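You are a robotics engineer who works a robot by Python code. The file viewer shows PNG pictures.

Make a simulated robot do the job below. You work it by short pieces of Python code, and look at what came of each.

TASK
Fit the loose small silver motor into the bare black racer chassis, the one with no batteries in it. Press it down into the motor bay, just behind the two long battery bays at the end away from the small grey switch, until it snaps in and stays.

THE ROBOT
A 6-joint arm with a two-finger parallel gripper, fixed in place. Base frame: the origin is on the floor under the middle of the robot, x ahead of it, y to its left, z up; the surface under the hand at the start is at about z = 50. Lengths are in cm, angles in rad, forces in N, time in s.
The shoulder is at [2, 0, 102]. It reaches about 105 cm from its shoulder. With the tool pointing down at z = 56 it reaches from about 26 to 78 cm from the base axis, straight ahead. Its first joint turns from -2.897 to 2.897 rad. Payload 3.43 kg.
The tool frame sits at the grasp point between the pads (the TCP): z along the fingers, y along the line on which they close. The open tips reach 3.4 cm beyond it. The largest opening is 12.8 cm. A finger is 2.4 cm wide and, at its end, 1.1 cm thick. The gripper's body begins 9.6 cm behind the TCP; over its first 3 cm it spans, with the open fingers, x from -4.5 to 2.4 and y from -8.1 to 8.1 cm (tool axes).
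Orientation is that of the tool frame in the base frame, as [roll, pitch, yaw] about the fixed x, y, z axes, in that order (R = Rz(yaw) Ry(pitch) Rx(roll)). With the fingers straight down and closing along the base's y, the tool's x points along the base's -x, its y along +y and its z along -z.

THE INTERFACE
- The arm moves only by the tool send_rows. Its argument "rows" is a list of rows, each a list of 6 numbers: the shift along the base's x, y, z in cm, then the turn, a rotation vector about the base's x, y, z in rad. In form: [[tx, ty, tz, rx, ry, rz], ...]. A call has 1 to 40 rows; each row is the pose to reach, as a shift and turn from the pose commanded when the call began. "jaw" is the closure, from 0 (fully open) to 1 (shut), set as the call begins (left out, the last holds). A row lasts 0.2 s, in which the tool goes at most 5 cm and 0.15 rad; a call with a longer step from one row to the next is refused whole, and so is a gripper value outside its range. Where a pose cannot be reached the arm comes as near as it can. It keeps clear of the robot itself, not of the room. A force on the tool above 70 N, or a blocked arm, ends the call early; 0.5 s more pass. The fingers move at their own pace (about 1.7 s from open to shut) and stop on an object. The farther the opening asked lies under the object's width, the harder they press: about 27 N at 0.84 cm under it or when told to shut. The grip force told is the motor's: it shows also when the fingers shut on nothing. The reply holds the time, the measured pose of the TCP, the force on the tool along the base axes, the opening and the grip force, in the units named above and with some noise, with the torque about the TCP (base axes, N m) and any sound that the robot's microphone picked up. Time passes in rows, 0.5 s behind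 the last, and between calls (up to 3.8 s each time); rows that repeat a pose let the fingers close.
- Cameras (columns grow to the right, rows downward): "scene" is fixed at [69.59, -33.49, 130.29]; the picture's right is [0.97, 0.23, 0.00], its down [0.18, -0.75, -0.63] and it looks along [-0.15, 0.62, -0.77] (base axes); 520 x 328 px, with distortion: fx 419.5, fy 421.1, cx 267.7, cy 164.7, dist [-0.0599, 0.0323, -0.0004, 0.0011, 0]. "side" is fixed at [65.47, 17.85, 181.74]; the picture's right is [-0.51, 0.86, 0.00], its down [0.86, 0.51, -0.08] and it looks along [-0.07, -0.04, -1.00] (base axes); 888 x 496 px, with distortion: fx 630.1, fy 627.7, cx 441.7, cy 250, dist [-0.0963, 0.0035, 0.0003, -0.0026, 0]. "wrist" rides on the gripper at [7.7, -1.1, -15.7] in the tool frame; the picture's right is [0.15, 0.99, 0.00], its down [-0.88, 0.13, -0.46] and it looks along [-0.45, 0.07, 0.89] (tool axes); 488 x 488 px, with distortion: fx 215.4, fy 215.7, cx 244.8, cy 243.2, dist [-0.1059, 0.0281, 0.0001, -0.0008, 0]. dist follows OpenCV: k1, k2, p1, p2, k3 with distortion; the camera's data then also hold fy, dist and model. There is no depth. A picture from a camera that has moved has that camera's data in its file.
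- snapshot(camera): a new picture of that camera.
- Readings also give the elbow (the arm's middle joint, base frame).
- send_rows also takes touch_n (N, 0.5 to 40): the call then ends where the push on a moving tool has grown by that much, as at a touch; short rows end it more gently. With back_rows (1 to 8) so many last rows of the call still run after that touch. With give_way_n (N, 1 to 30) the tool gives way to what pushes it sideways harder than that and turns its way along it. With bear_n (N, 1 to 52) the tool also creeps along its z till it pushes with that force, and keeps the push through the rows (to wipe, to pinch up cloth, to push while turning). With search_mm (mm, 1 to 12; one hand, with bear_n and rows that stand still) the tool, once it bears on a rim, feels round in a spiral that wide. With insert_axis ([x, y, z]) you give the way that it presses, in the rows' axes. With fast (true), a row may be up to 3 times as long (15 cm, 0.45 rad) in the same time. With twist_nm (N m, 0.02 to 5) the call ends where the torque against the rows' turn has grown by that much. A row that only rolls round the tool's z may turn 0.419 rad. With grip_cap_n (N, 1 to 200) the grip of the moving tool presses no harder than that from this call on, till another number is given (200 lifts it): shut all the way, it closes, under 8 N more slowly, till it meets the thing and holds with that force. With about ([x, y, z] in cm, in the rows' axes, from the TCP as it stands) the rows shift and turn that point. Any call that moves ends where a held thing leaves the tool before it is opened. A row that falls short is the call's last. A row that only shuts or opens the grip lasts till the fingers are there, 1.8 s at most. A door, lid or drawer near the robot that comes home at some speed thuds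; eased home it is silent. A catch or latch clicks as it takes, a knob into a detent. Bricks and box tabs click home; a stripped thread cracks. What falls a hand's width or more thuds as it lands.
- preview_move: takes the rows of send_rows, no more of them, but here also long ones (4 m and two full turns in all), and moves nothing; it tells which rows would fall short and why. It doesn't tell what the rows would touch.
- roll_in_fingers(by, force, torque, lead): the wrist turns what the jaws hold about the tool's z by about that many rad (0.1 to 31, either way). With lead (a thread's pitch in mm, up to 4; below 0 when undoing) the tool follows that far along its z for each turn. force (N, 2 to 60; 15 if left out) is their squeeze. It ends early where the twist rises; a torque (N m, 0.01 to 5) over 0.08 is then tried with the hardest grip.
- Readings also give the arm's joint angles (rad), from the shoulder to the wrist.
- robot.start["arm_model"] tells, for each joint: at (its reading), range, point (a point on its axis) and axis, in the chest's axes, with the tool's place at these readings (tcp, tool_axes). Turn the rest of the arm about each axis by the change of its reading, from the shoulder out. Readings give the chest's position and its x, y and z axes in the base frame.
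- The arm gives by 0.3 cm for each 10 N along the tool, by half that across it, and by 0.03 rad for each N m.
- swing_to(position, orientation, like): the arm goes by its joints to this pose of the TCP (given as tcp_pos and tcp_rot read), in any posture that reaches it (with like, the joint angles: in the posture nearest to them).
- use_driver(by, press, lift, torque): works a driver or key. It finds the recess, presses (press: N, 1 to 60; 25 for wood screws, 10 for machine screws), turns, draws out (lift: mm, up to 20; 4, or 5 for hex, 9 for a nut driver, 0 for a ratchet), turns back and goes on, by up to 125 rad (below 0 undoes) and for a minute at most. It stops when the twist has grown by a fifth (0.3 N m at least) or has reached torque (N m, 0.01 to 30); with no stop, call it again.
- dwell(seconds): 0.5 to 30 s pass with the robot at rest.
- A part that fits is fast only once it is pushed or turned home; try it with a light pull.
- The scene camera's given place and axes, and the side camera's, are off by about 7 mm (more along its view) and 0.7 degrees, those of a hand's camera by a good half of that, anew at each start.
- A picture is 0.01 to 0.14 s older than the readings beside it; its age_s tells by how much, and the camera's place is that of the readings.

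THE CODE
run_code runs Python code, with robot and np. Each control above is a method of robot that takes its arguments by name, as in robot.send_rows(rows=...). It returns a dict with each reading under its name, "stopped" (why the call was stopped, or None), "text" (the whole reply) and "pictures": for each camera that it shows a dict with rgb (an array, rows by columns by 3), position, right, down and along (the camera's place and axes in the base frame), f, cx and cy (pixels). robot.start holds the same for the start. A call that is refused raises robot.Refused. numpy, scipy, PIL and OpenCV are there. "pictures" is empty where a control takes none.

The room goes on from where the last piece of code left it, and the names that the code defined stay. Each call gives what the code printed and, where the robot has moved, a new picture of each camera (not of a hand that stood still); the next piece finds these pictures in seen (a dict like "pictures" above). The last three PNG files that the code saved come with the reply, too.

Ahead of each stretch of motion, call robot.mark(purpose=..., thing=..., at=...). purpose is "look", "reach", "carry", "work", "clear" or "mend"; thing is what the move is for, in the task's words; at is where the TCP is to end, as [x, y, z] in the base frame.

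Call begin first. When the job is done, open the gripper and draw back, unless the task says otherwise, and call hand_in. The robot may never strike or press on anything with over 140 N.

Request:
begin()

```text
The code runs in /workdir/runs/start0.
time: 0.0
tcp_pos: [49.11, 28.85, 78.7]
tcp_rot: [3.141, 0.001, 3.14]
contact_force: [-0.6, 0.3, -0.8]
ft_torque: [0.0, -0.01, 0.01]
gripper_width: 12.81
grip_force: 0.0
joint angles: [-0.552, 0.618, 0.0, 1.826, 0.0, 0.698, 0.55]
elbow: [24.57, 14.03, 132.4]
chest position: [-0.08, 0.01, 101.8]
chest axes: [[1.0, 0.0, -0.0004], [0.0, 1.0, 0.0], [0.0004, 0.0, 1.0]]
at 0 s; pictures: scene, wrist, side
```

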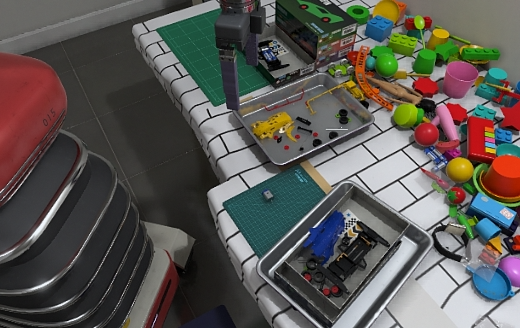

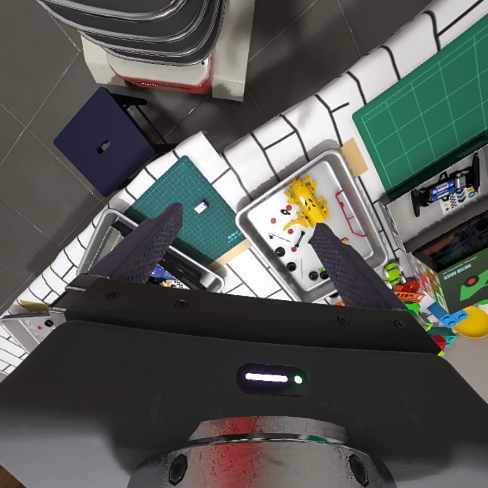

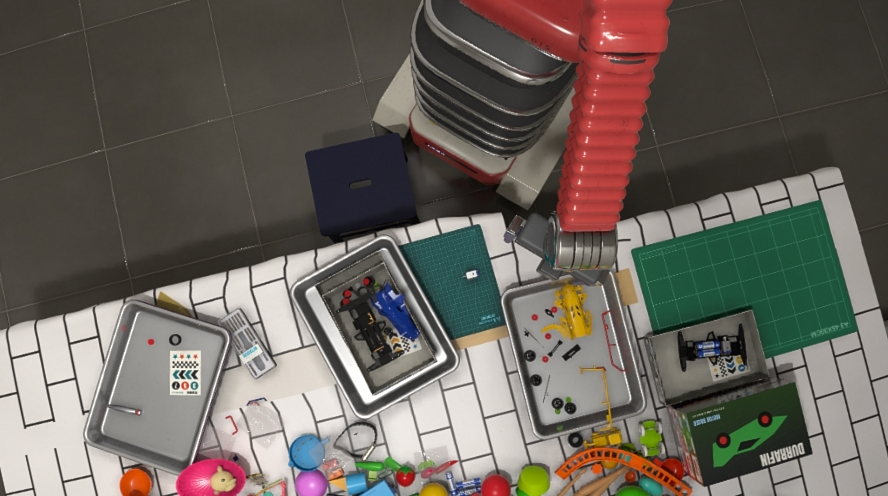

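```python
import numpy as np, cv2
from PIL import Image
S=robot.start
print(S.keys())
for k,v in S.items():
    if k not in('pictures',): print(k,v)
for c,p in S['pictures'].items():
    print(c,{k:(v if k!='rgb' else v.shape) for k,v in p.items()})
def crop(p,x0,y0,x1,y1,s,name):
    im=Image.fromarray(np.asarray(p['rgb']).astype(np.uint8)).crop((x0,y0,x1,y1))
    im=im.resize(((x1-x0)*s,(y1-y0)*s),Image.BICUBIC); im.save(name)
P=S['pictures']
crop(P['side'],280,220,520,430,5,'a.png')
crop(P['scene'],210,150,450,328,5,'b.png')
crop(P['wrist'],70,140,270,300,5,'c.png')
```

```text
dict_keys(['stopped', 'text', 'time', 'tcp_pos', 'tcp_rot', 'contact_force', 'ft_torque', 'gripper_width', 'grip_force', 'joint angles', 'elbow', 'chest position', 'chest axes', 'pictures', 'arm_model'])
stopped None
text time: 0.0
tcp_pos: [49.11, 28.85, 78.7]
tcp_rot: [3.141, 0.001, 3.14]
contact_force: [-0.6, 0.3, -0.8]
ft_torque: [0.0, -0.01, 0.01]
gripper_width: 12.81
grip_force: 0.0
joint angles: [-0.552, 0.618, 0.0, 1.826, 0.0, 0.698, 0.55]
elbow: [24.57, 14.03, 132.4]
chest position: [-0.08, 0.01, 101.8]
chest axes: [[1.0, 0.0, -0.0004], [0.0, 1.0, 0.0], [0.0004, 0.0, 1.0]]
time 0.0
tcp_pos [49.11, 28.85, 78.7]
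tcp_rot [3.141, 0.001, 3.14]
contact_force [-0.6, 0.3, -0.8]
ft_torque [0.0, -0.01, 0.01]
gripper_width 12.81
grip_force 0.0
joint angles [-0.552, 0.618, 0.0, 1.826, 0.0, 0.698, 0.55]
elbow [24.57, 14.03, 132.4]
chest position [-0.08, 0.01, 101.8]
chest axes [[1.0, 0.0, -0.0004], [0.0, 1.0, 0.0], [0.0004, 0.0, 1.0]]
arm_model {'at': [-0.55083, 0.61872, 0.0, 1.82474, 0.0, 0.69848, 0.55048], 'range': [[-2.86234, 2.86234], [-1.46608, 2.05949], [0.0, 0.0], [0.03491, 2.56563], [-2.86234, 2.86234], [-2.00713, 2.00713], [-3.00197, 3.00197]], 'point': [[1.97, 0.0, -17.35], [1.96, -0.01, 0.15], [7.87, 3.62, 9.89], [24.42, 13.79, 30.29], [34.08, 19.72, 23.02], [49.04, 28.91, 2.11], [49.04, 28.91, -4.89]], 'axis': [[0.0004, 0.0, -1.0], [-0.5233, 0.8521, -0.0001], [0.0, 0.0, 0.0], [-0.5233, 0.8521, -0.0001], [0.548, 0.3364, -0.7659], [-0.5233, 0.8521, -0.0001], [0.0, -0.0001, -1.0]], 'slides': [False, False, False, False, False, False, False], 'tcp': [49.04, 28.91, -22.99], 'tool_axes': [[-1.0, -0.0002, 0.0], [-0.0002, 1.0, -0.0001], [0.0, -0.0001, -1.0]]}
scene {'position': array([ 69.59, -33.49, 130.29]), 'right': array([0.9734, 0.2293, 0.    ]), 'down': array([ 0.1774, -0.7533, -0.6333]), 'along': array([-0.1452,  0.6164, -0.7739]), 'f': 419.5, 'cx': 267.7, 'cy': 164.7, 'fy': 421.1, 'dist': array([-0.0599,  0.0323, -0.0004,  0.0011,  0.    ]), 'model': 'radial', 'age_s': 0.088, 'rgb': (328, 520, 3)}
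wrist {'position': array([41.29, 27.7 , 94.34]), 'right': array([-1.469e-01,  9.892e-01,  4.000e-04]), 'down': array([0.8811, 0.1307, 0.4545]), 'along': array([ 0.4496,  0.0671, -0.8908]), 'f': 215.4, 'cx': 244.8, 'cy': 243.2, 'fy': 215.7, 'dist': array([-1.059e-01,  2.810e-02,  1.000e-04, -8.000e-04,  0.000e+00]), 'model': 'radial', 'age_s': 0.038, 'rgb': (488, 488, 3)}
side {'position': array([ 65.47,  17.85, 181.74]), 'right': array([-0.5112,  0.8595,  0.    ]), 'down': array([ 0.8566,  0.5095, -0.081 ]), 'along': array([-0.0696, -0.0414, -0.9967]), 'f': 630.1, 'cx': 441.7, 'cy': 250.0, 'fy': 627.7, 'dist': array([-0.0963,  0.0035,  0.0003, -0.0026,  0.    ]), 'model': 'radial', 'age_s': 0.076, 'rgb': (496, 888, 3)}
at 0 s; pictures: a.png, b.png, c.png
```

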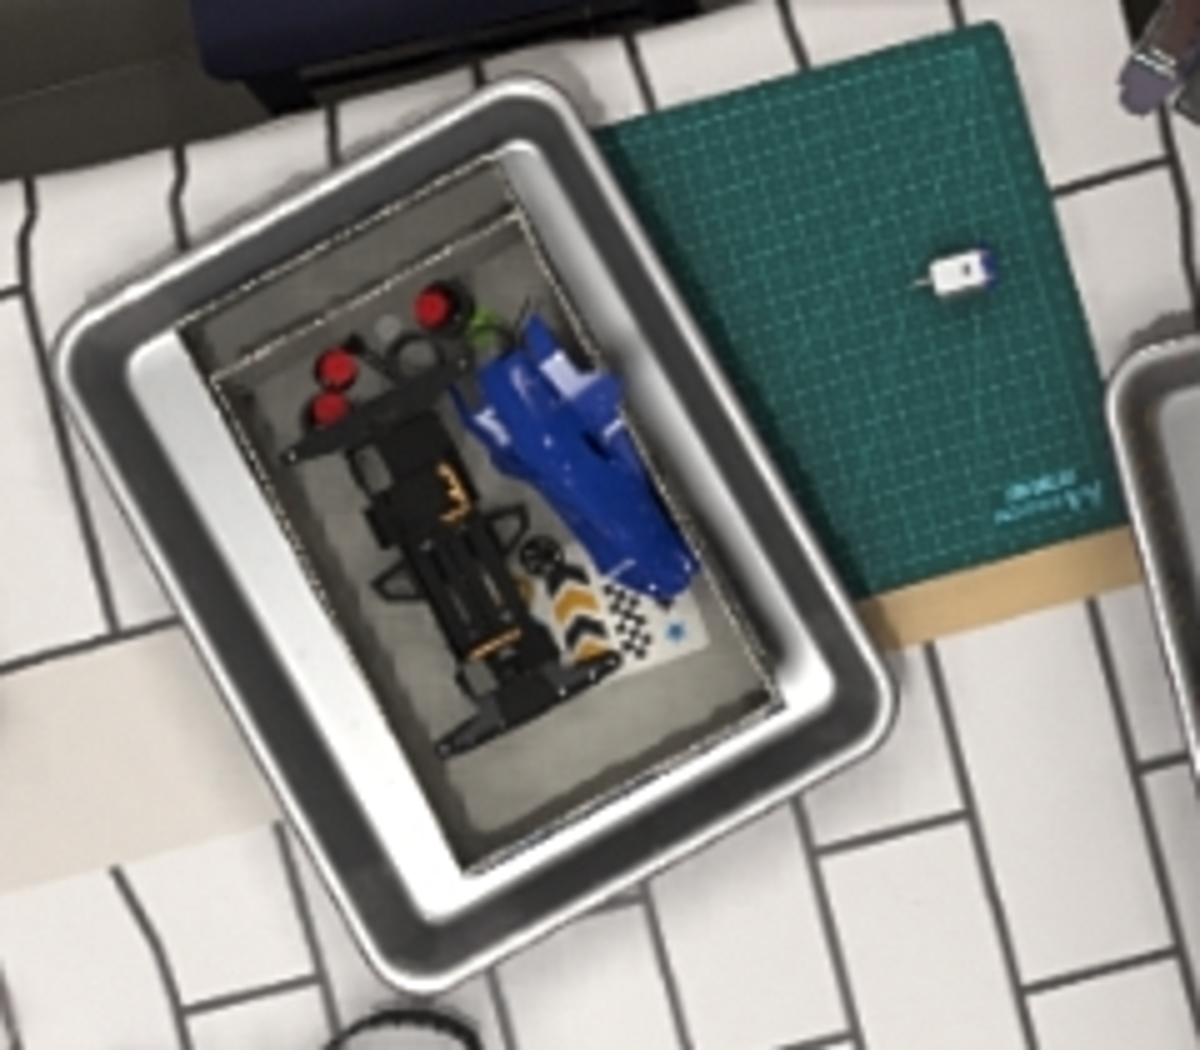

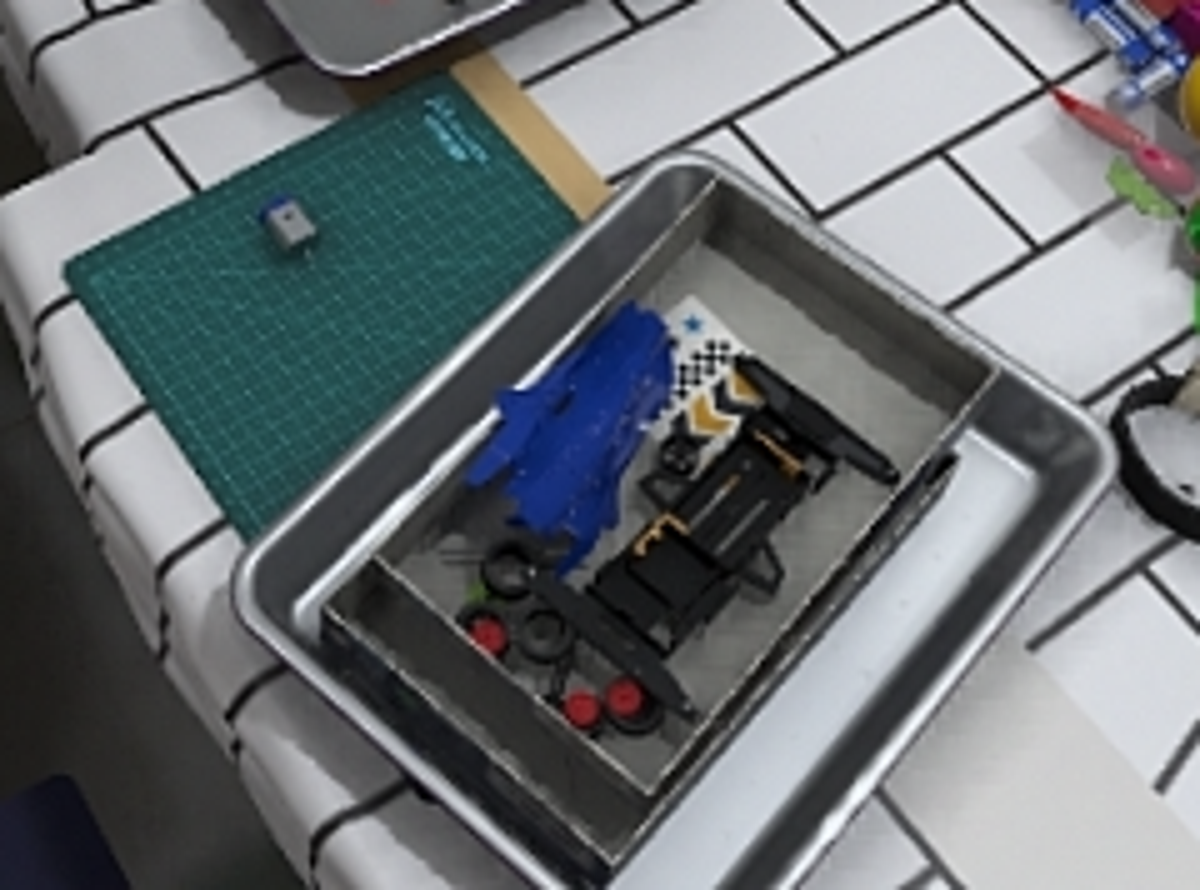

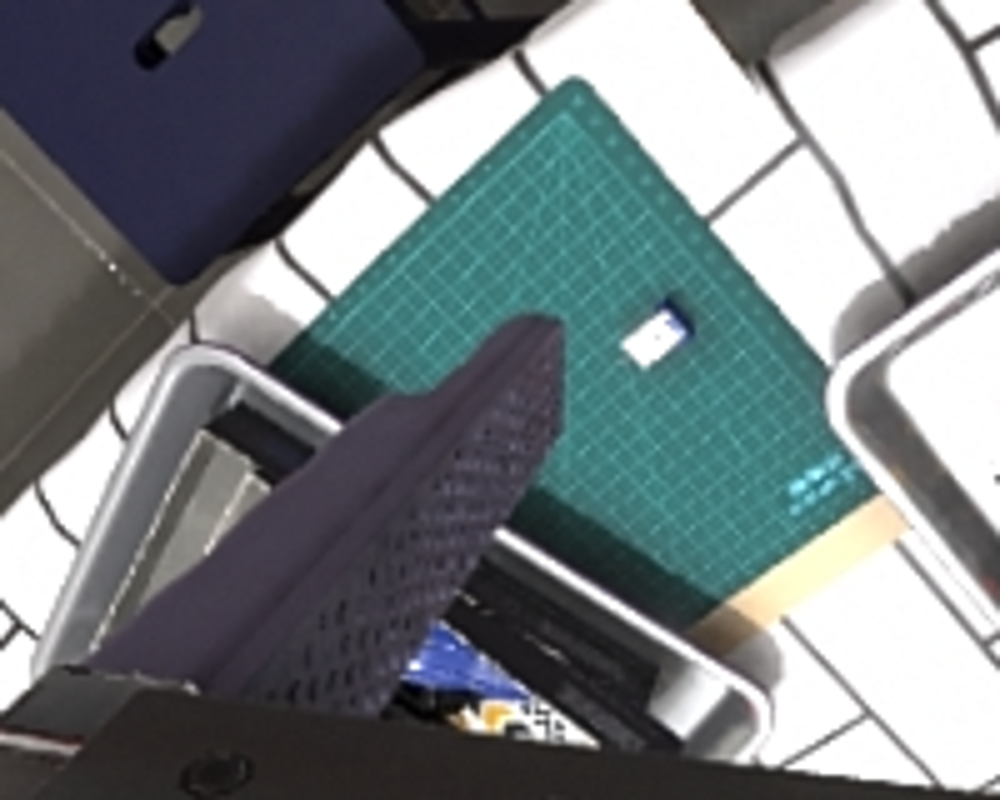

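```python
def K(p): return np.array([[p['f'],0,p['cx']],[0,p.get('fy',p['f']),p['cy']],[0,0,1.]])
def Rc(p): return np.array([p['right'],p['down'],p['along']])
def ray(p,u,v):
    n=cv2.undistortPointsIter(np.array([[[u,v]]],float),K(p),np.array(p['dist'],float),None,None,(3,100,1e-9))[0,0]
    d=Rc(p).T@np.array([n[0],n[1],1]); return np.array(p['position'],float),d/np.linalg.norm(d)
def atz(p,u,v,z):
    o,d=ray(p,u,v); return o+d*(z-o[2])/d[2]
def proj(p,X):
    X=np.atleast_2d(np.array(X,float)); c=(X-p['position'])@Rc(p).T
    return cv2.projectPoints(c,np.zeros(3),np.zeros(3),K(p),np.array(p['dist'],float))[0][:,0]
def tri(obs):
    A=np.zeros((3,3));b=np.zeros(3);rs=[]
    for p,u,v in obs:
        o,d=ray(p,u,v);M=np.eye(3)-np.outer(d,d);A+=M;b+=M@o;rs.append((o,M))
    X=np.linalg.solve(A,b); return X,[round(float(np.linalg.norm(M@(X-o))),2) for o,M in rs]
def avg(cam,n=12):
    ims=[];ps=[]
    for i in range(n):
        r=robot.snapshot(camera=cam); p=r['pictures'][cam]; ims.append(p['rgb'].astype(float)); ps.append(p)
    q=dict(p); q['rgb']=np.mean(ims,0)
    for k in('position','right','down','along'): q[k]=np.mean([pp[k] for pp in ps],0)
    return q
def crop(p,x0,y0,x1,y1,s,name,gamma=1.0,pts=None):
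    a=np.asarray(p['rgb']).astype(np.float32)[y0:y1,x0:x1]
    a=cv2.resize(a,None,fx=s,fy=s,interpolation=cv2.INTER_CUBIC)
    a=(255*(np.clip(a,0,255)/255)**gamma).astype(np.uint8).copy()
    if pts is not None:
        for u,v in pts: cv2.circle(a,(int(round((u-x0+.5)*s-.5)),int(round((v-y0+.5)*s-.5))),3,(255,0,255),-1)
    Image.fromarray(a).save(name)
r=robot.snapshot(camera='side'); print(r.keys(), r['text'])
A0={c:avg(c) for c in('side','scene','wrist')}
crop(A0['side'],325,270,425,380,10,'a.png',0.55)
crop(A0['scene'],295,210,400,305,11,'b.png',0.55)
crop(A0['side'],660,310,770,395,10,'c.png',0.7)
```

```text
dict_keys(['stopped', 'text', 'taken', 'pictures']) taken
at 0 s; pictures: a.png, b.png, c.png
```

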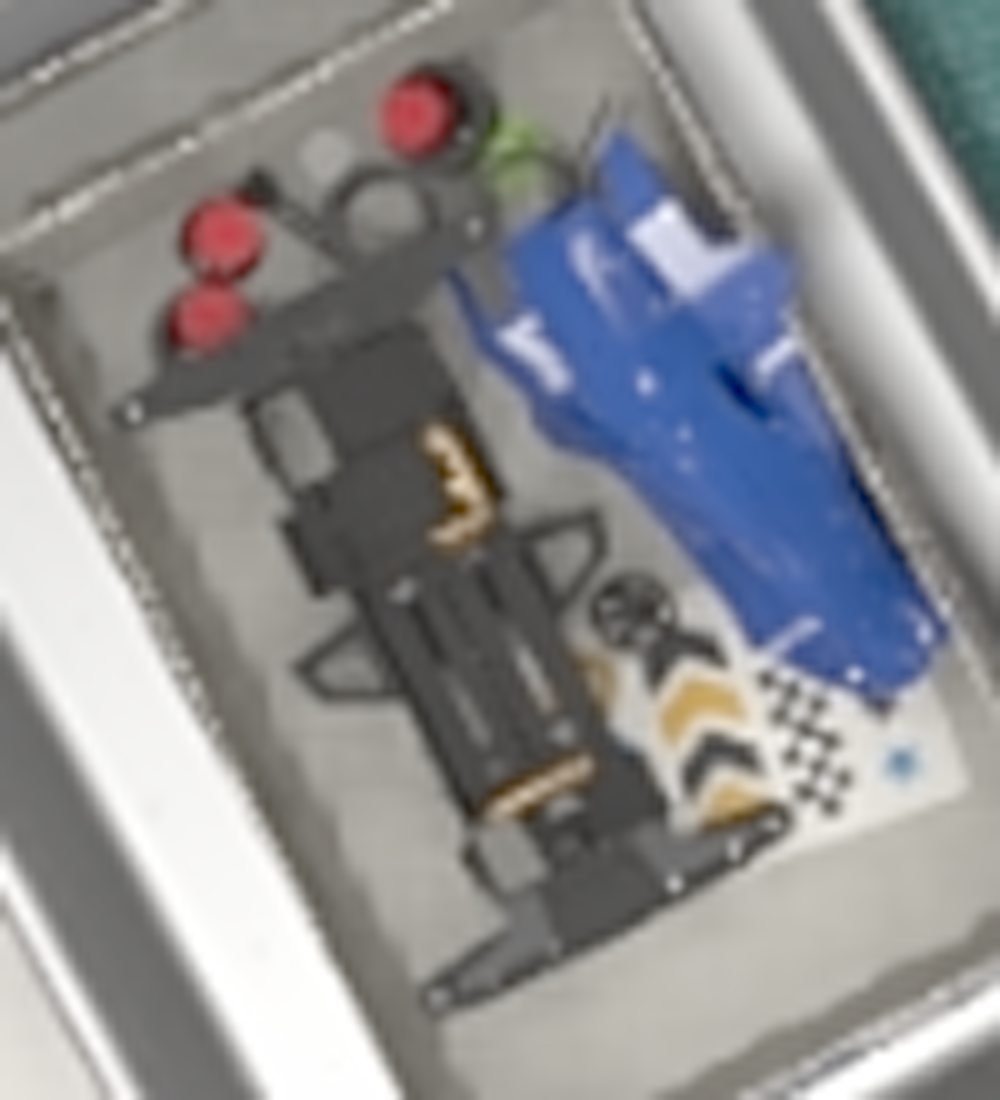

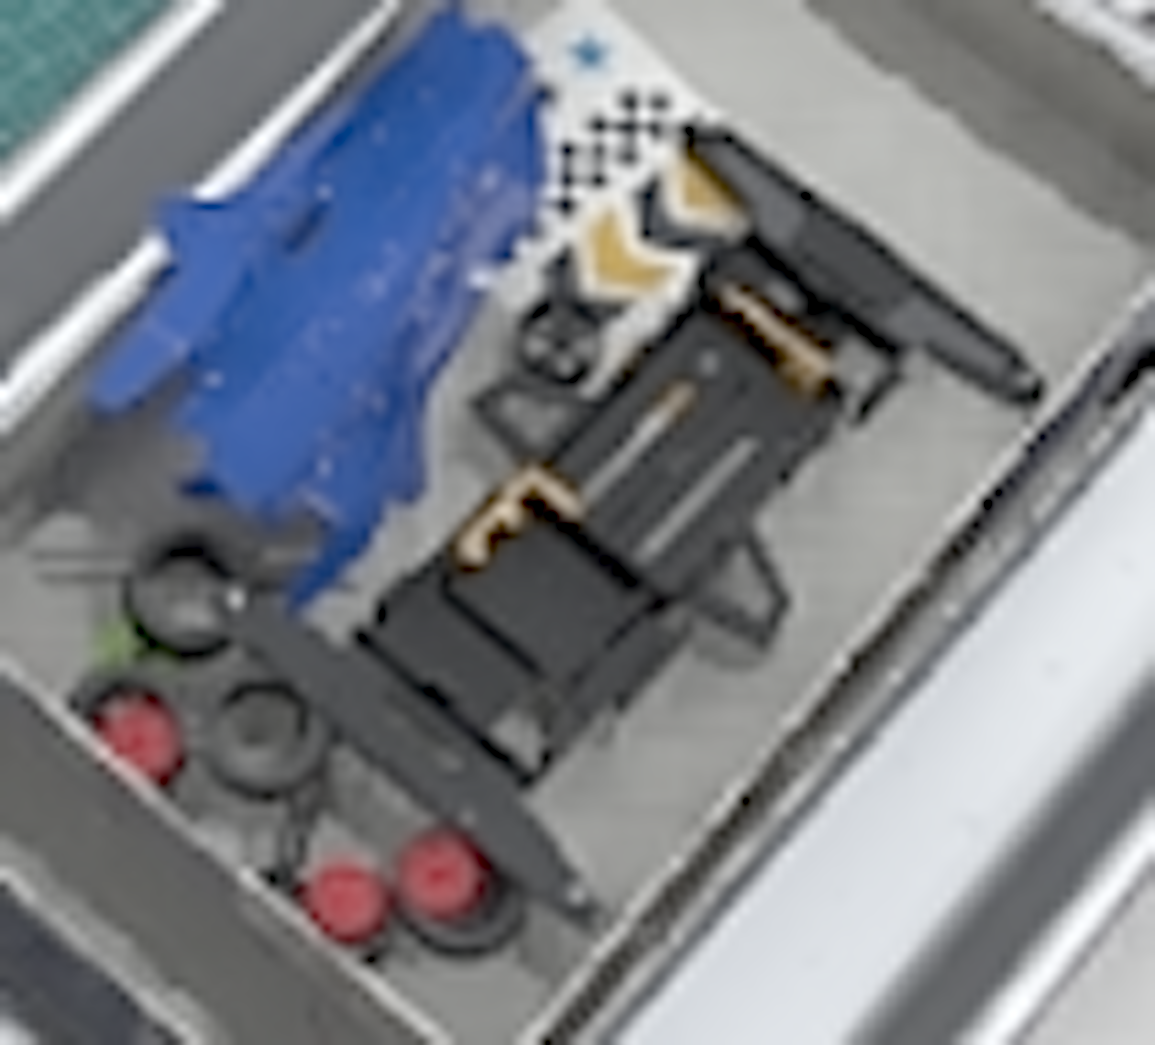

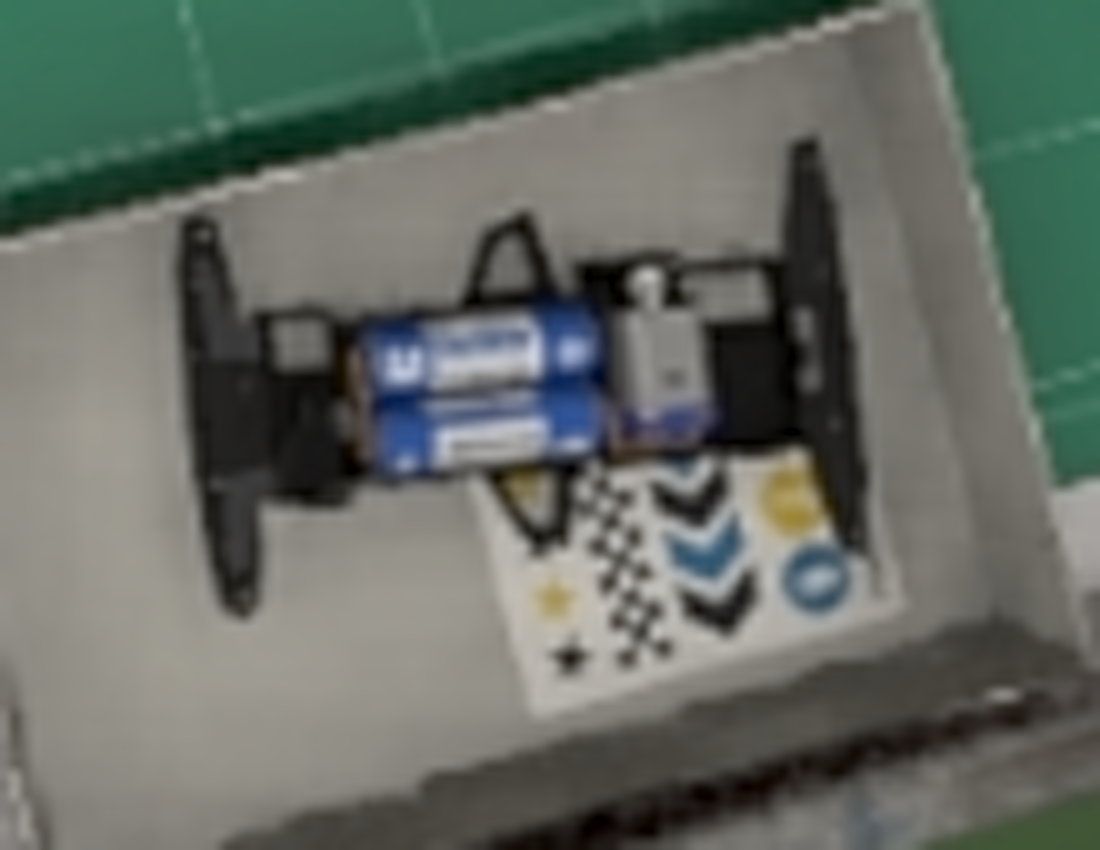

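```python
sd,sc,wr=A0['side'],A0['scene'],A0['wrist']
print(np.abs(A0['side']['rgb']-P['side']['rgb']).mean())
def px(x0,y0,s): return lambda a,b:(x0+(a+.5)/s-.5,y0+(b+.5)/s-.5)
a=px(325,270,10); b=px(295,210,11)
pairs={'rearL screw':(a(133,411),b(577,897)),'rearR screw':(a(475,225),b(233,597)),'frontL':(a(437,997),b(1025,385)),'star':(a(902,763),b(589,52)),
'red1':(a(418,115),b(137,738)),'red2':(a(224,237),b(345,900)),'red3':(a(210,318),b(441,875)),'cu corner':(a(487,522),b(535,472)),'cu end':(a(435,435),b(465,550)),'wheel':(a(632,610),b(560,343))}
for k,(u,v) in pairs.items(): print(k,*tri([(sd,*u),(sc,*v)]))
a=px(280,220,5);b=px(210,150,5);c=px(70,140,5)
print('motor',tri([(sd,*a(958,273)),(sc,*b(291,220)),(wr,*c(652,338))]))
print('motor',tri([(sd,*a(958,273)),(sc,*b(291,220))]))
print('matcorner',tri([(sd,*a(996,22)),(sc,*b(64,268)),(wr,*c(577,74))]))
for k,u,v in [('box1',a(783,706),b(716,175)),('box2',a(467,874),b(997,368)),('box3',a(212,378),b(650,795)),('box4',a(520,212),b(375,557)),('lid3',a(177,328),b(615,868)),('lid4',a(500,155),b(327,607))]:
    print(k,*tri([(sd,*u),(sc,*v)]))
crop(sd,455,260,490,290,24,'a.png');crop(sc,252,180,287,210,24,'b.png');crop(wr,184,192,219,222,24,'c.png')
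```

```text
0.6483558281063322
rearL screw [77.4663919   0.7885175  53.78961149] [0.46, 0.46]
rearR screw [70.70425239  4.81131084 54.23241287] [0.41, 0.41]
frontL [84.35986258 12.25000459 54.33238661] [0.44, 0.44]
star [75.61335431 17.81695511 54.14259254] [0.39, 0.39]
red1 [69.46152527  2.47684412 52.70154165] [0.39, 0.39]
red2 [73.5954074   0.35923974 52.59760522] [0.44, 0.44]
red3 [75.1437881   1.03122657 52.95696482] [0.43, 0.43]
cu corner [75.65479386  8.18821041 54.8001437 ] [0.42, 0.42]
cu end [74.65827492  6.37966179 54.77625164] [0.46, 0.46]
wheel [75.81618359 11.54622465 53.73270246] [0.37, 0.37]
motor (array([56.84173359, 20.54617094, 51.2683045 ]), [0.78, 0.46, 0.72])
motor (array([57.31782473, 20.19090314, 52.64886604]), [0.34, 0.34])
matcorner (array([46.90224639, 16.5982703 , 49.91470884]), [0.69, 0.36, 0.72])
box1 [75.55935167 22.8979125  58.07869224] [0.48, 0.48]
box2 [87.51847588 15.73967349 58.18632087] [0.4, 0.4]
box3 [76.37425012 -3.4111802  55.05736278] [0.42, 0.42]
box4 [64.4659071   3.71984195 54.79882619] [0.23, 0.23]
lid3 [75.52979029 -5.90709343 53.86742805] [0.36, 0.36]
lid4 [62.93848246  1.69870412 53.76758802] [0.17, 0.17]
at 0 s; pictures: a.png, b.png, c.png
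```

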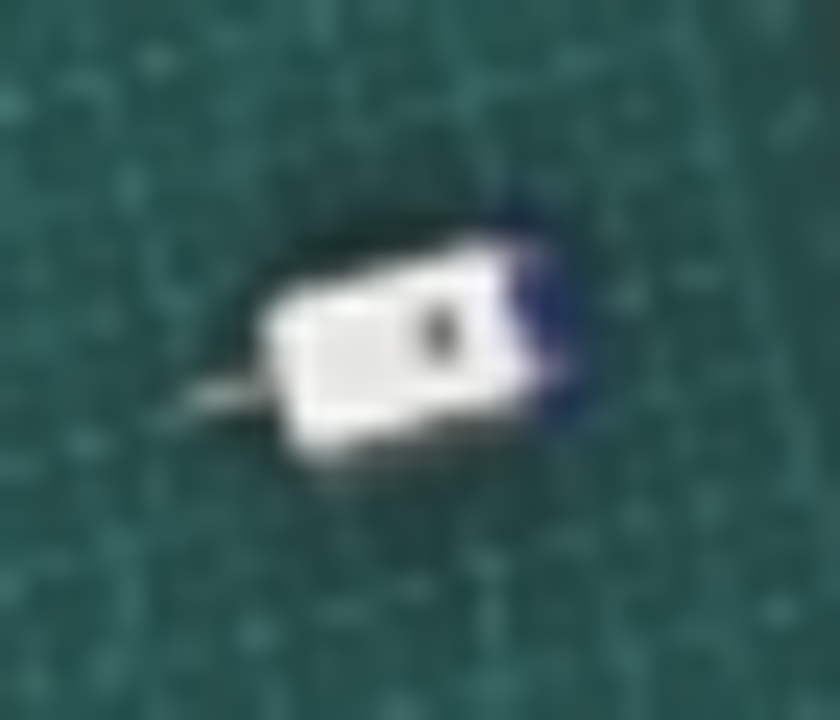

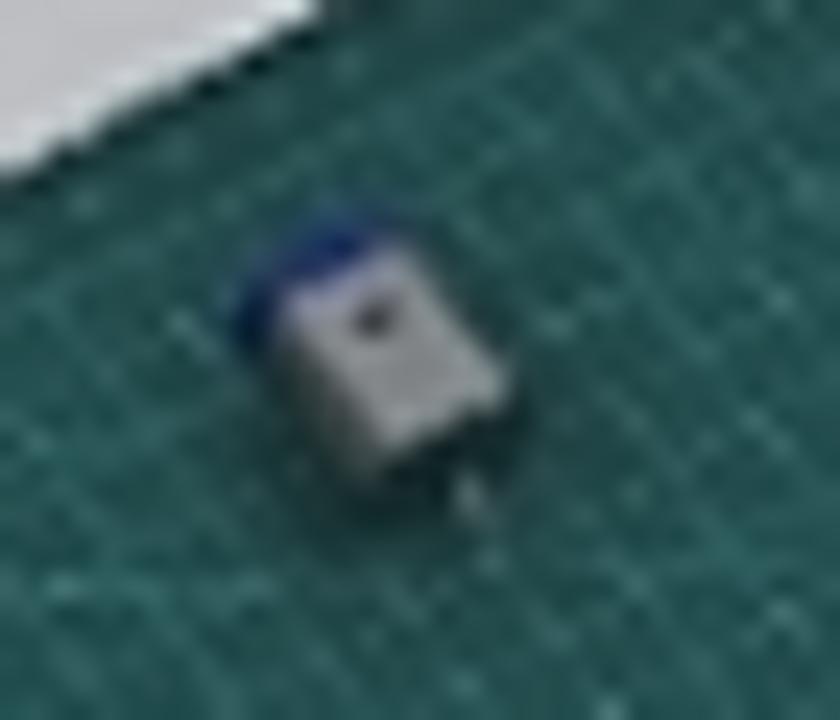

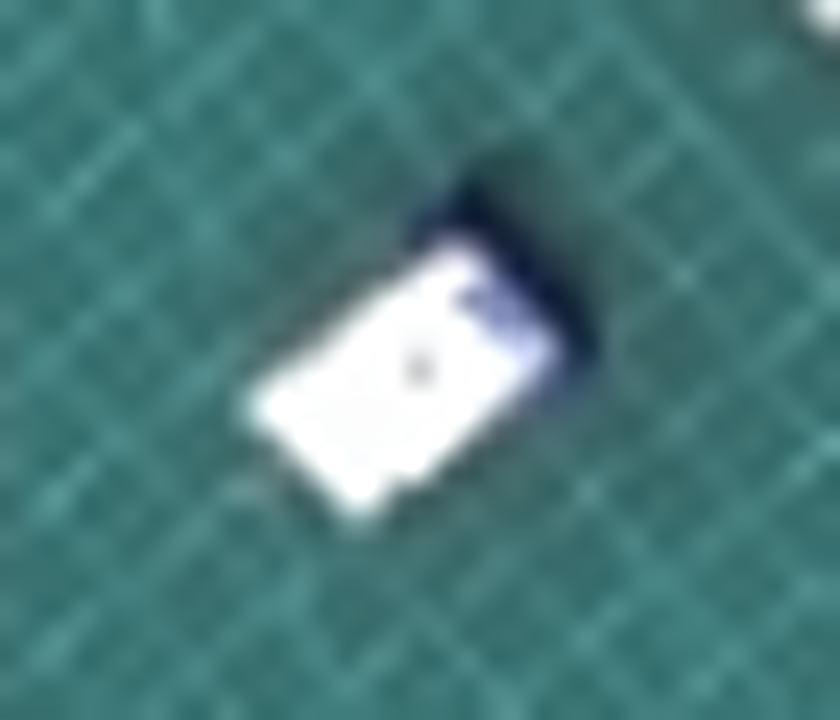

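```python
from scipy.spatial.transform import Rotation as Rot
a=px(455,260,24);b=px(252,180,24);c=px(184,192,24)
for nm,p,f,pts in [('side',sd,a,[(262,305),(305,462),(545,385),(505,235),(438,333),(185,402)]),('scene',sc,b,[(385,455),(510,385),(400,240),(285,300),(372,318)]),('wrist',wr,c,[(243,405),(360,520),(565,355),(455,235),(420,370)])]:
    X=np.array([atz(p,*f(*q),51.8) for q in pts]); d=(X[2]+X[3]-X[0]-X[1])/2
    print(nm,X[:4].mean(0).round(2),X[4].round(2),np.degrees(np.arctan2(d[1],d[0])),np.linalg.norm(d),np.linalg.norm(X[0]-X[1]))
def Rof(r): return Rot.from_euler('xyz',r['tcp_rot']).as_matrix()
R0=Rof(S); p0=np.array(S['tcp_pos'])
def Rtool(ydeg,n=(0,0,1)):
    z=-np.array(n,float);z/=np.linalg.norm(z);y=np.array([np.cos(np.radians(ydeg)),np.sin(np.radians(ydeg)),0.]);y[2]=-(y[:2]@z[:2])/z[2];y/=np.linalg.norm(y)
    return np.column_stack([np.cross(y,z),y,z])
for tilt in (0,8):
  n=[-np.sin(np.radians(tilt))*.51,-np.sin(np.radians(tilt))*.86,np.cos(np.radians(tilt))]
  for T in ([76.5,6,55.5],[77.5,6,54.5]):
    rv=Rot.from_matrix(Rtool(59,n)@R0.T).as_rotvec()
    print(tilt,T,robot.preview_move(rows=[list(np.array(T)-p0)+list(rv)])['text'])
crop(wr,0,0,488,330,3,'a.png',0.8);crop(sd,280,180,700,496,3,'b.png',.8);crop(sc,130,0,520,328,3,'c.png',.8)
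```

```text
side [57.55 20.26 51.8 ] [57.3  20.45 51.8 ] 137.67848486976513 2.175134168166668 1.4039781622727288
scene [56.89 20.67 51.8 ] [56.61 20.92 51.8 ] 133.11293163553063 2.0099394766550893 1.4351837375282197
wrist [55.92 20.66 51.8 ] [55.82 20.78 51.8 ] 135.88008690949687 2.431879979316487 1.3930008659513669
0 [76.5, 6, 55.5] every row is in reach
0 [77.5, 6, 54.5] every row is in reach
8 [76.5, 6, 55.5] every row is in reach
8 [77.5, 6, 54.5] every row is in reach
at 0 s; pictures: scene, wrist, side, a.png, b.png, c.png
```

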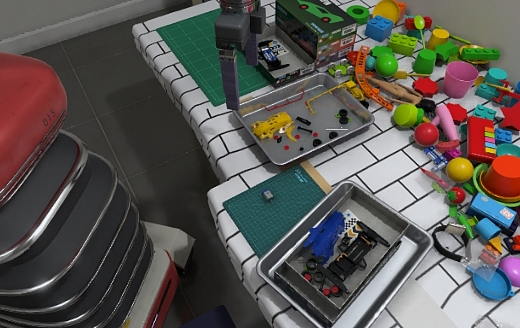

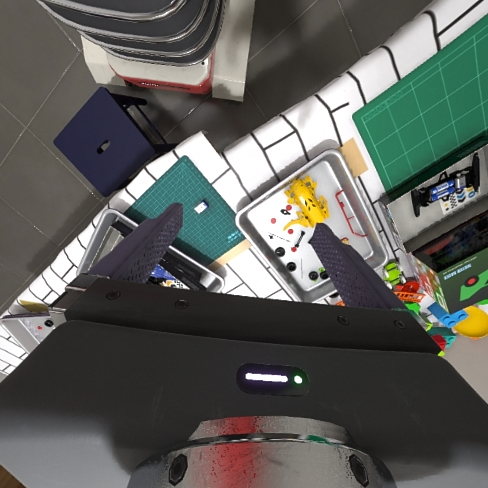

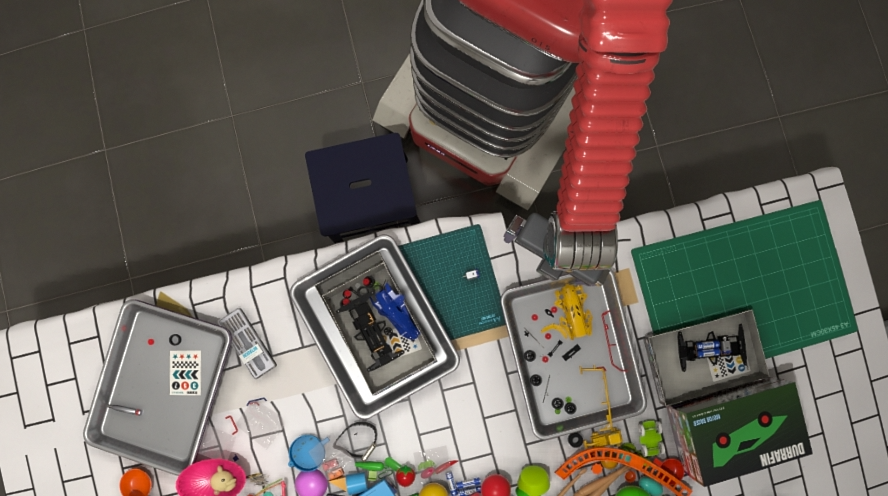

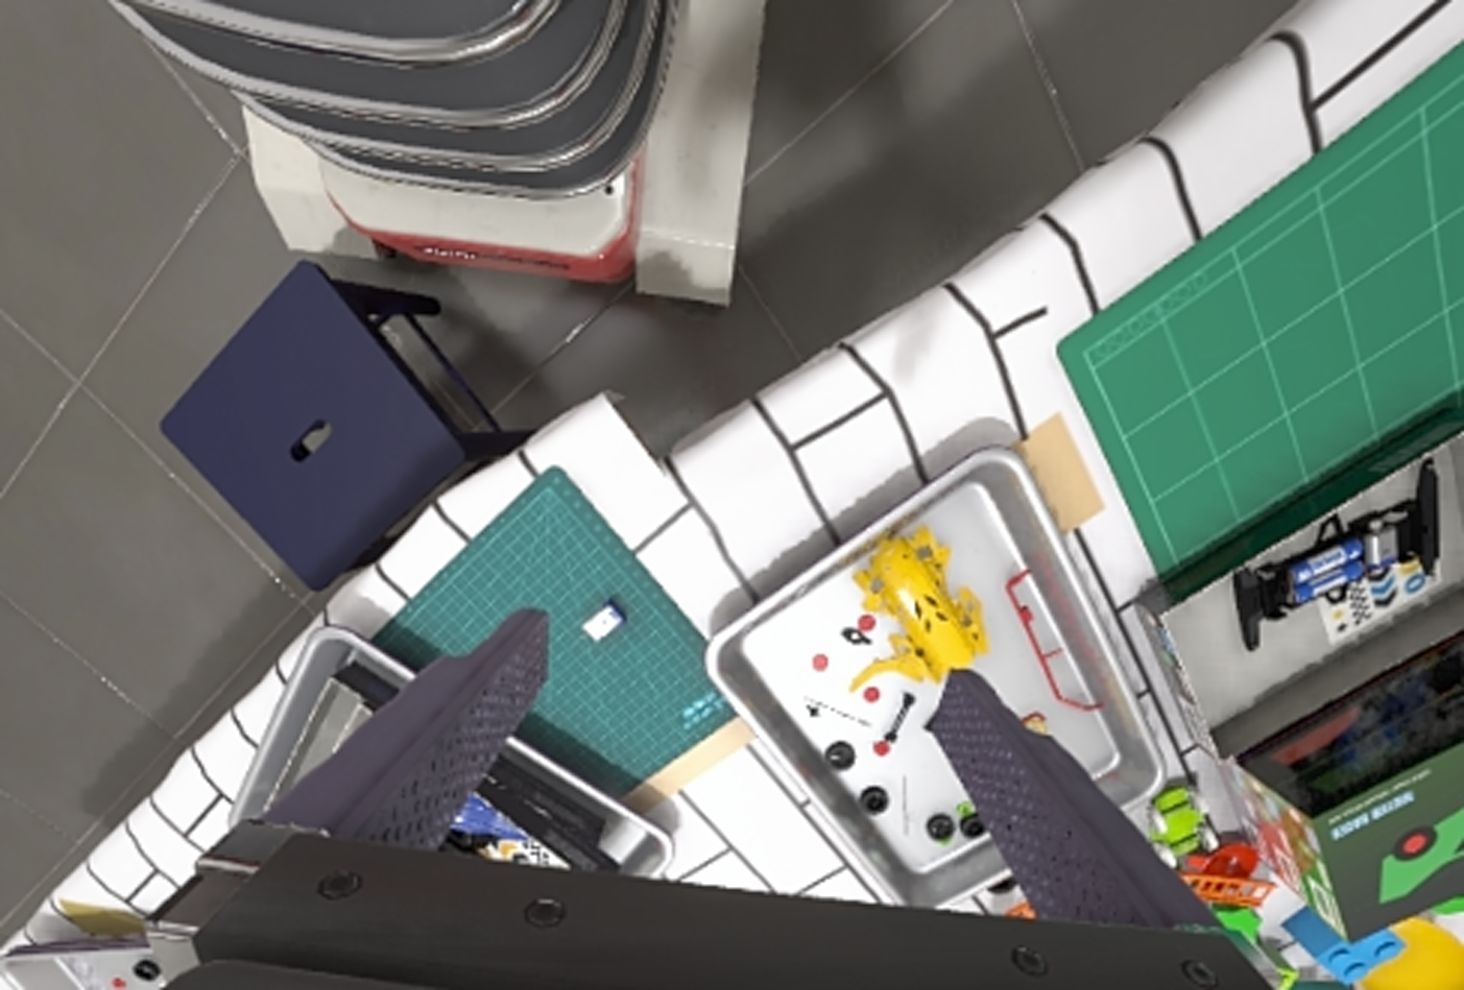

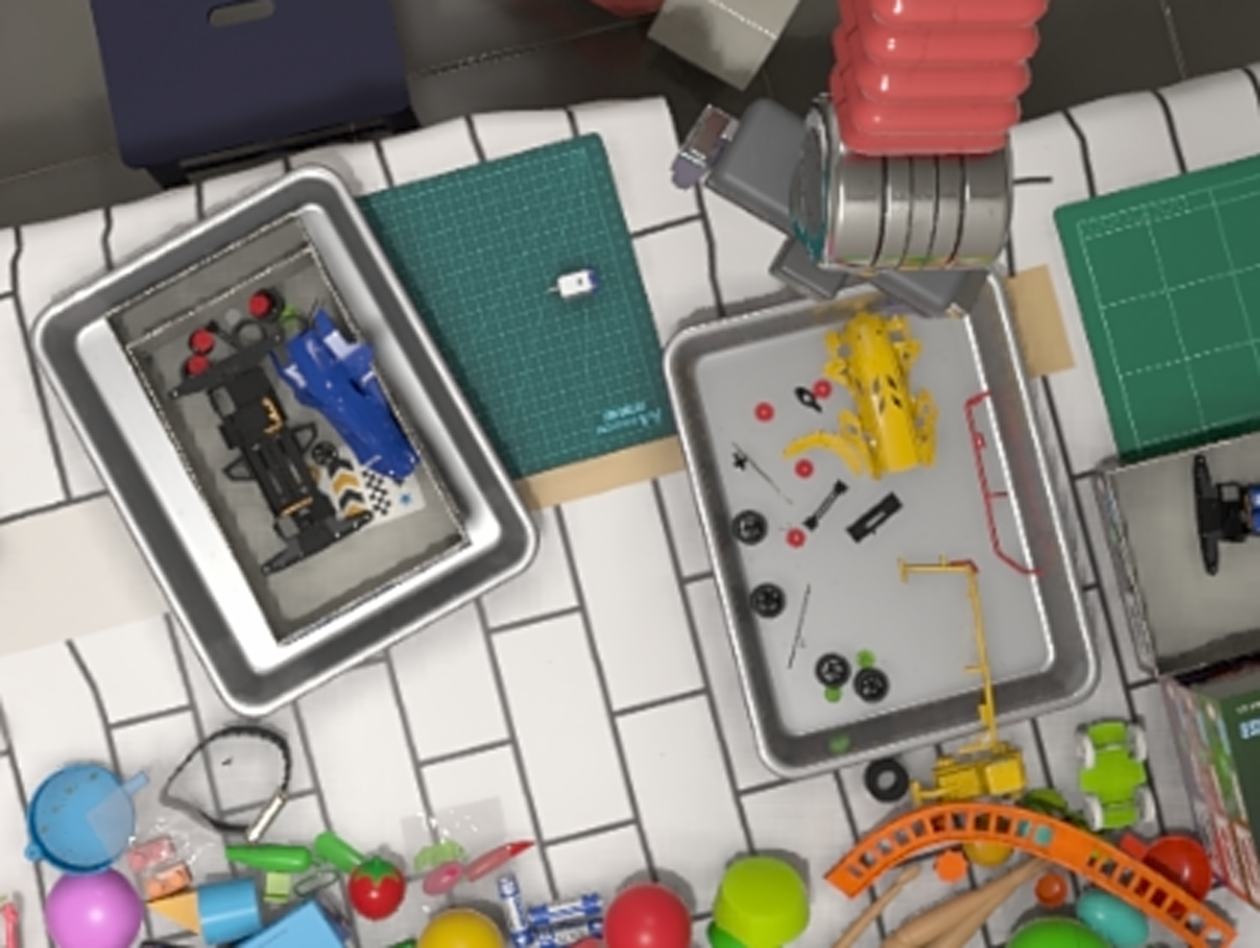

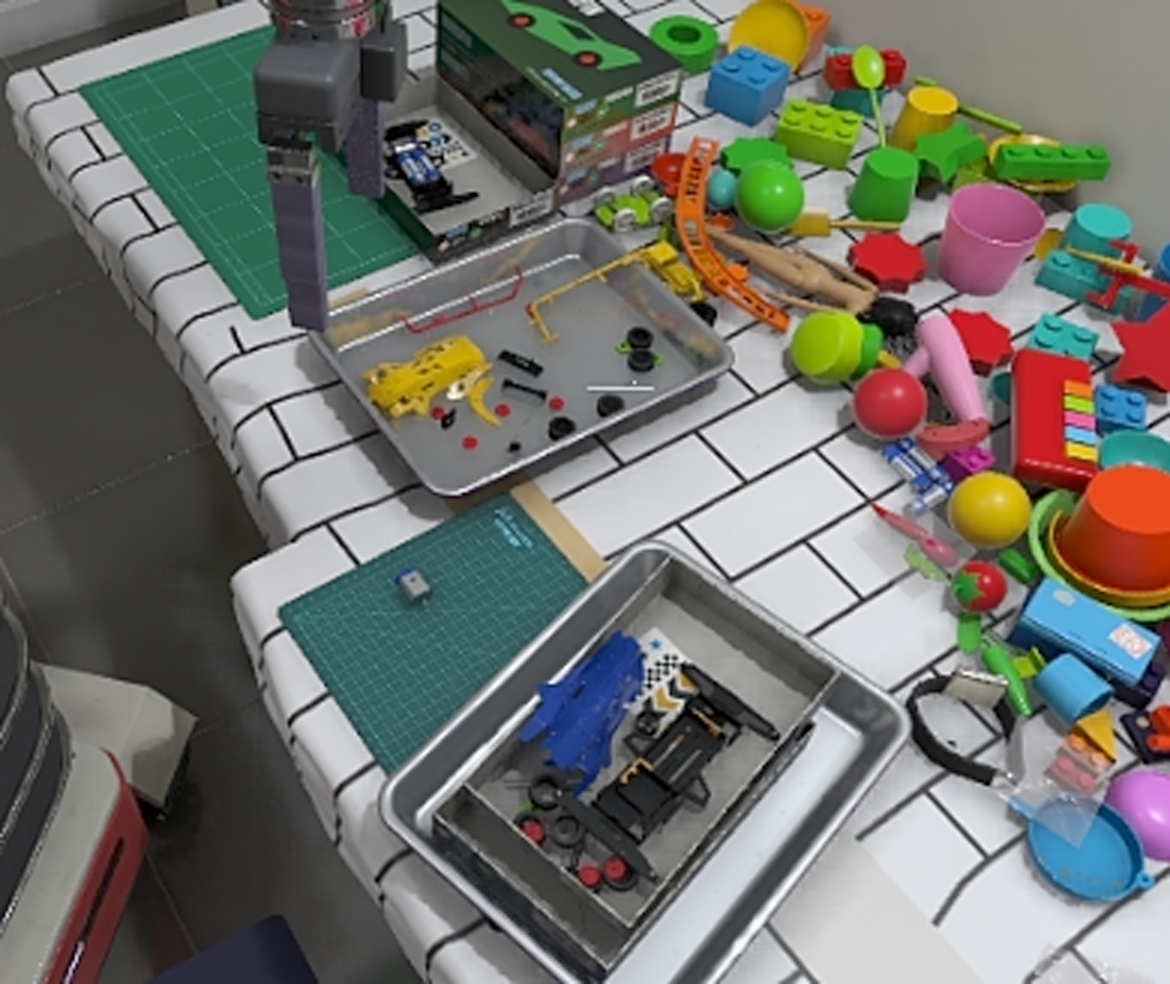

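```python
cmd={'p':np.array(S['tcp_pos'],float),'R':Rtool(90)}
LOG=[]
def show(r):
    print(r['text'])
def mkrows(path):
    return [[float(x) for x in list(np.array(p)-cmd['p'])+list(Rot.from_matrix(R@cmd['R'].T).as_rotvec())] for p,R in path]
def line(p,R,n,ease=True):
    p=np.array(p,float);rv=Rot.from_matrix(R@cmd['R'].T).as_rotvec();out=[]
    for i in range(1,n+1):
        t=i/n
        if ease: t=.5-.5*np.cos(np.pi*t)
        out.append((cmd['p']+(p-cmd['p'])*t,Rot.from_rotvec(rv*t).as_matrix()@cmd['R']))
    return out
def run(path,**kw):
    r=robot.send_rows(rows=mkrows(path),**kw); LOG.append(r)
    if r['stopped'] is None: cmd['p'],cmd['R']=np.array(path[-1][0],float),path[-1][1]
    else: cmd['p']=np.array(r['tcp_pos'],float); print('STOPPED',r['stopped'])
    show(r); return r
robot.mark(purpose='reach',thing='the loose small silver motor',at=[56.5,20.6,54.2])
r=run(line([55.6,21.6,65.5],Rtool(46),11),jaw=0.62)
A1={c:avg(c,8) for c in('side','scene','wrist')}
print({k:v for k,v in A1['wrist'].items() if k!='rgb'})
crop(A1['wrist'],0,0,488,330,3,'a.png',0.8)
```

```text
time: 3.4
tcp_pos: [55.41, 21.69, 65.77]
tcp_rot: [-3.14, -0.001, 2.379]
contact_force: [-0.7, -0.6, 0.5]
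ft_torque: [-0.03, 0.04, 0.04]
gripper_width: 4.82
grip_force: 0.1
joint angles: [-0.386, 0.906, 0.0, 1.702, -0.002, 0.536, 1.15]
elbow: [33.25, 12.87, 123.55]
joints allow a turn about the tool's z of: [1.745, -4.189]
chest position: [-0.07, 0.01, 101.8]
chest axes: [[1.0, 0.0, -0.0004], [0.0, 1.0, 0.0], [0.0004, 0.0, 1.0]]
{'position': array([49.09, 26.24, 81.36]), 'right': array([5.774e-01, 8.164e-01, 1.000e-04]), 'down': array([ 0.7266, -0.514 ,  0.4559]), 'along': array([ 0.3722, -0.2631, -0.89  ]), 'f': 215.4, 'cx': 244.8, 'cy': 243.2, 'fy': 215.7, 'dist': array([-1.059e-01,  2.810e-02,  1.000e-04, -8.000e-04,  0.000e+00]), 'model': 'radial', 'age_s': 0.048}
at 3 s; pictures: scene, wrist, side, a.png
```

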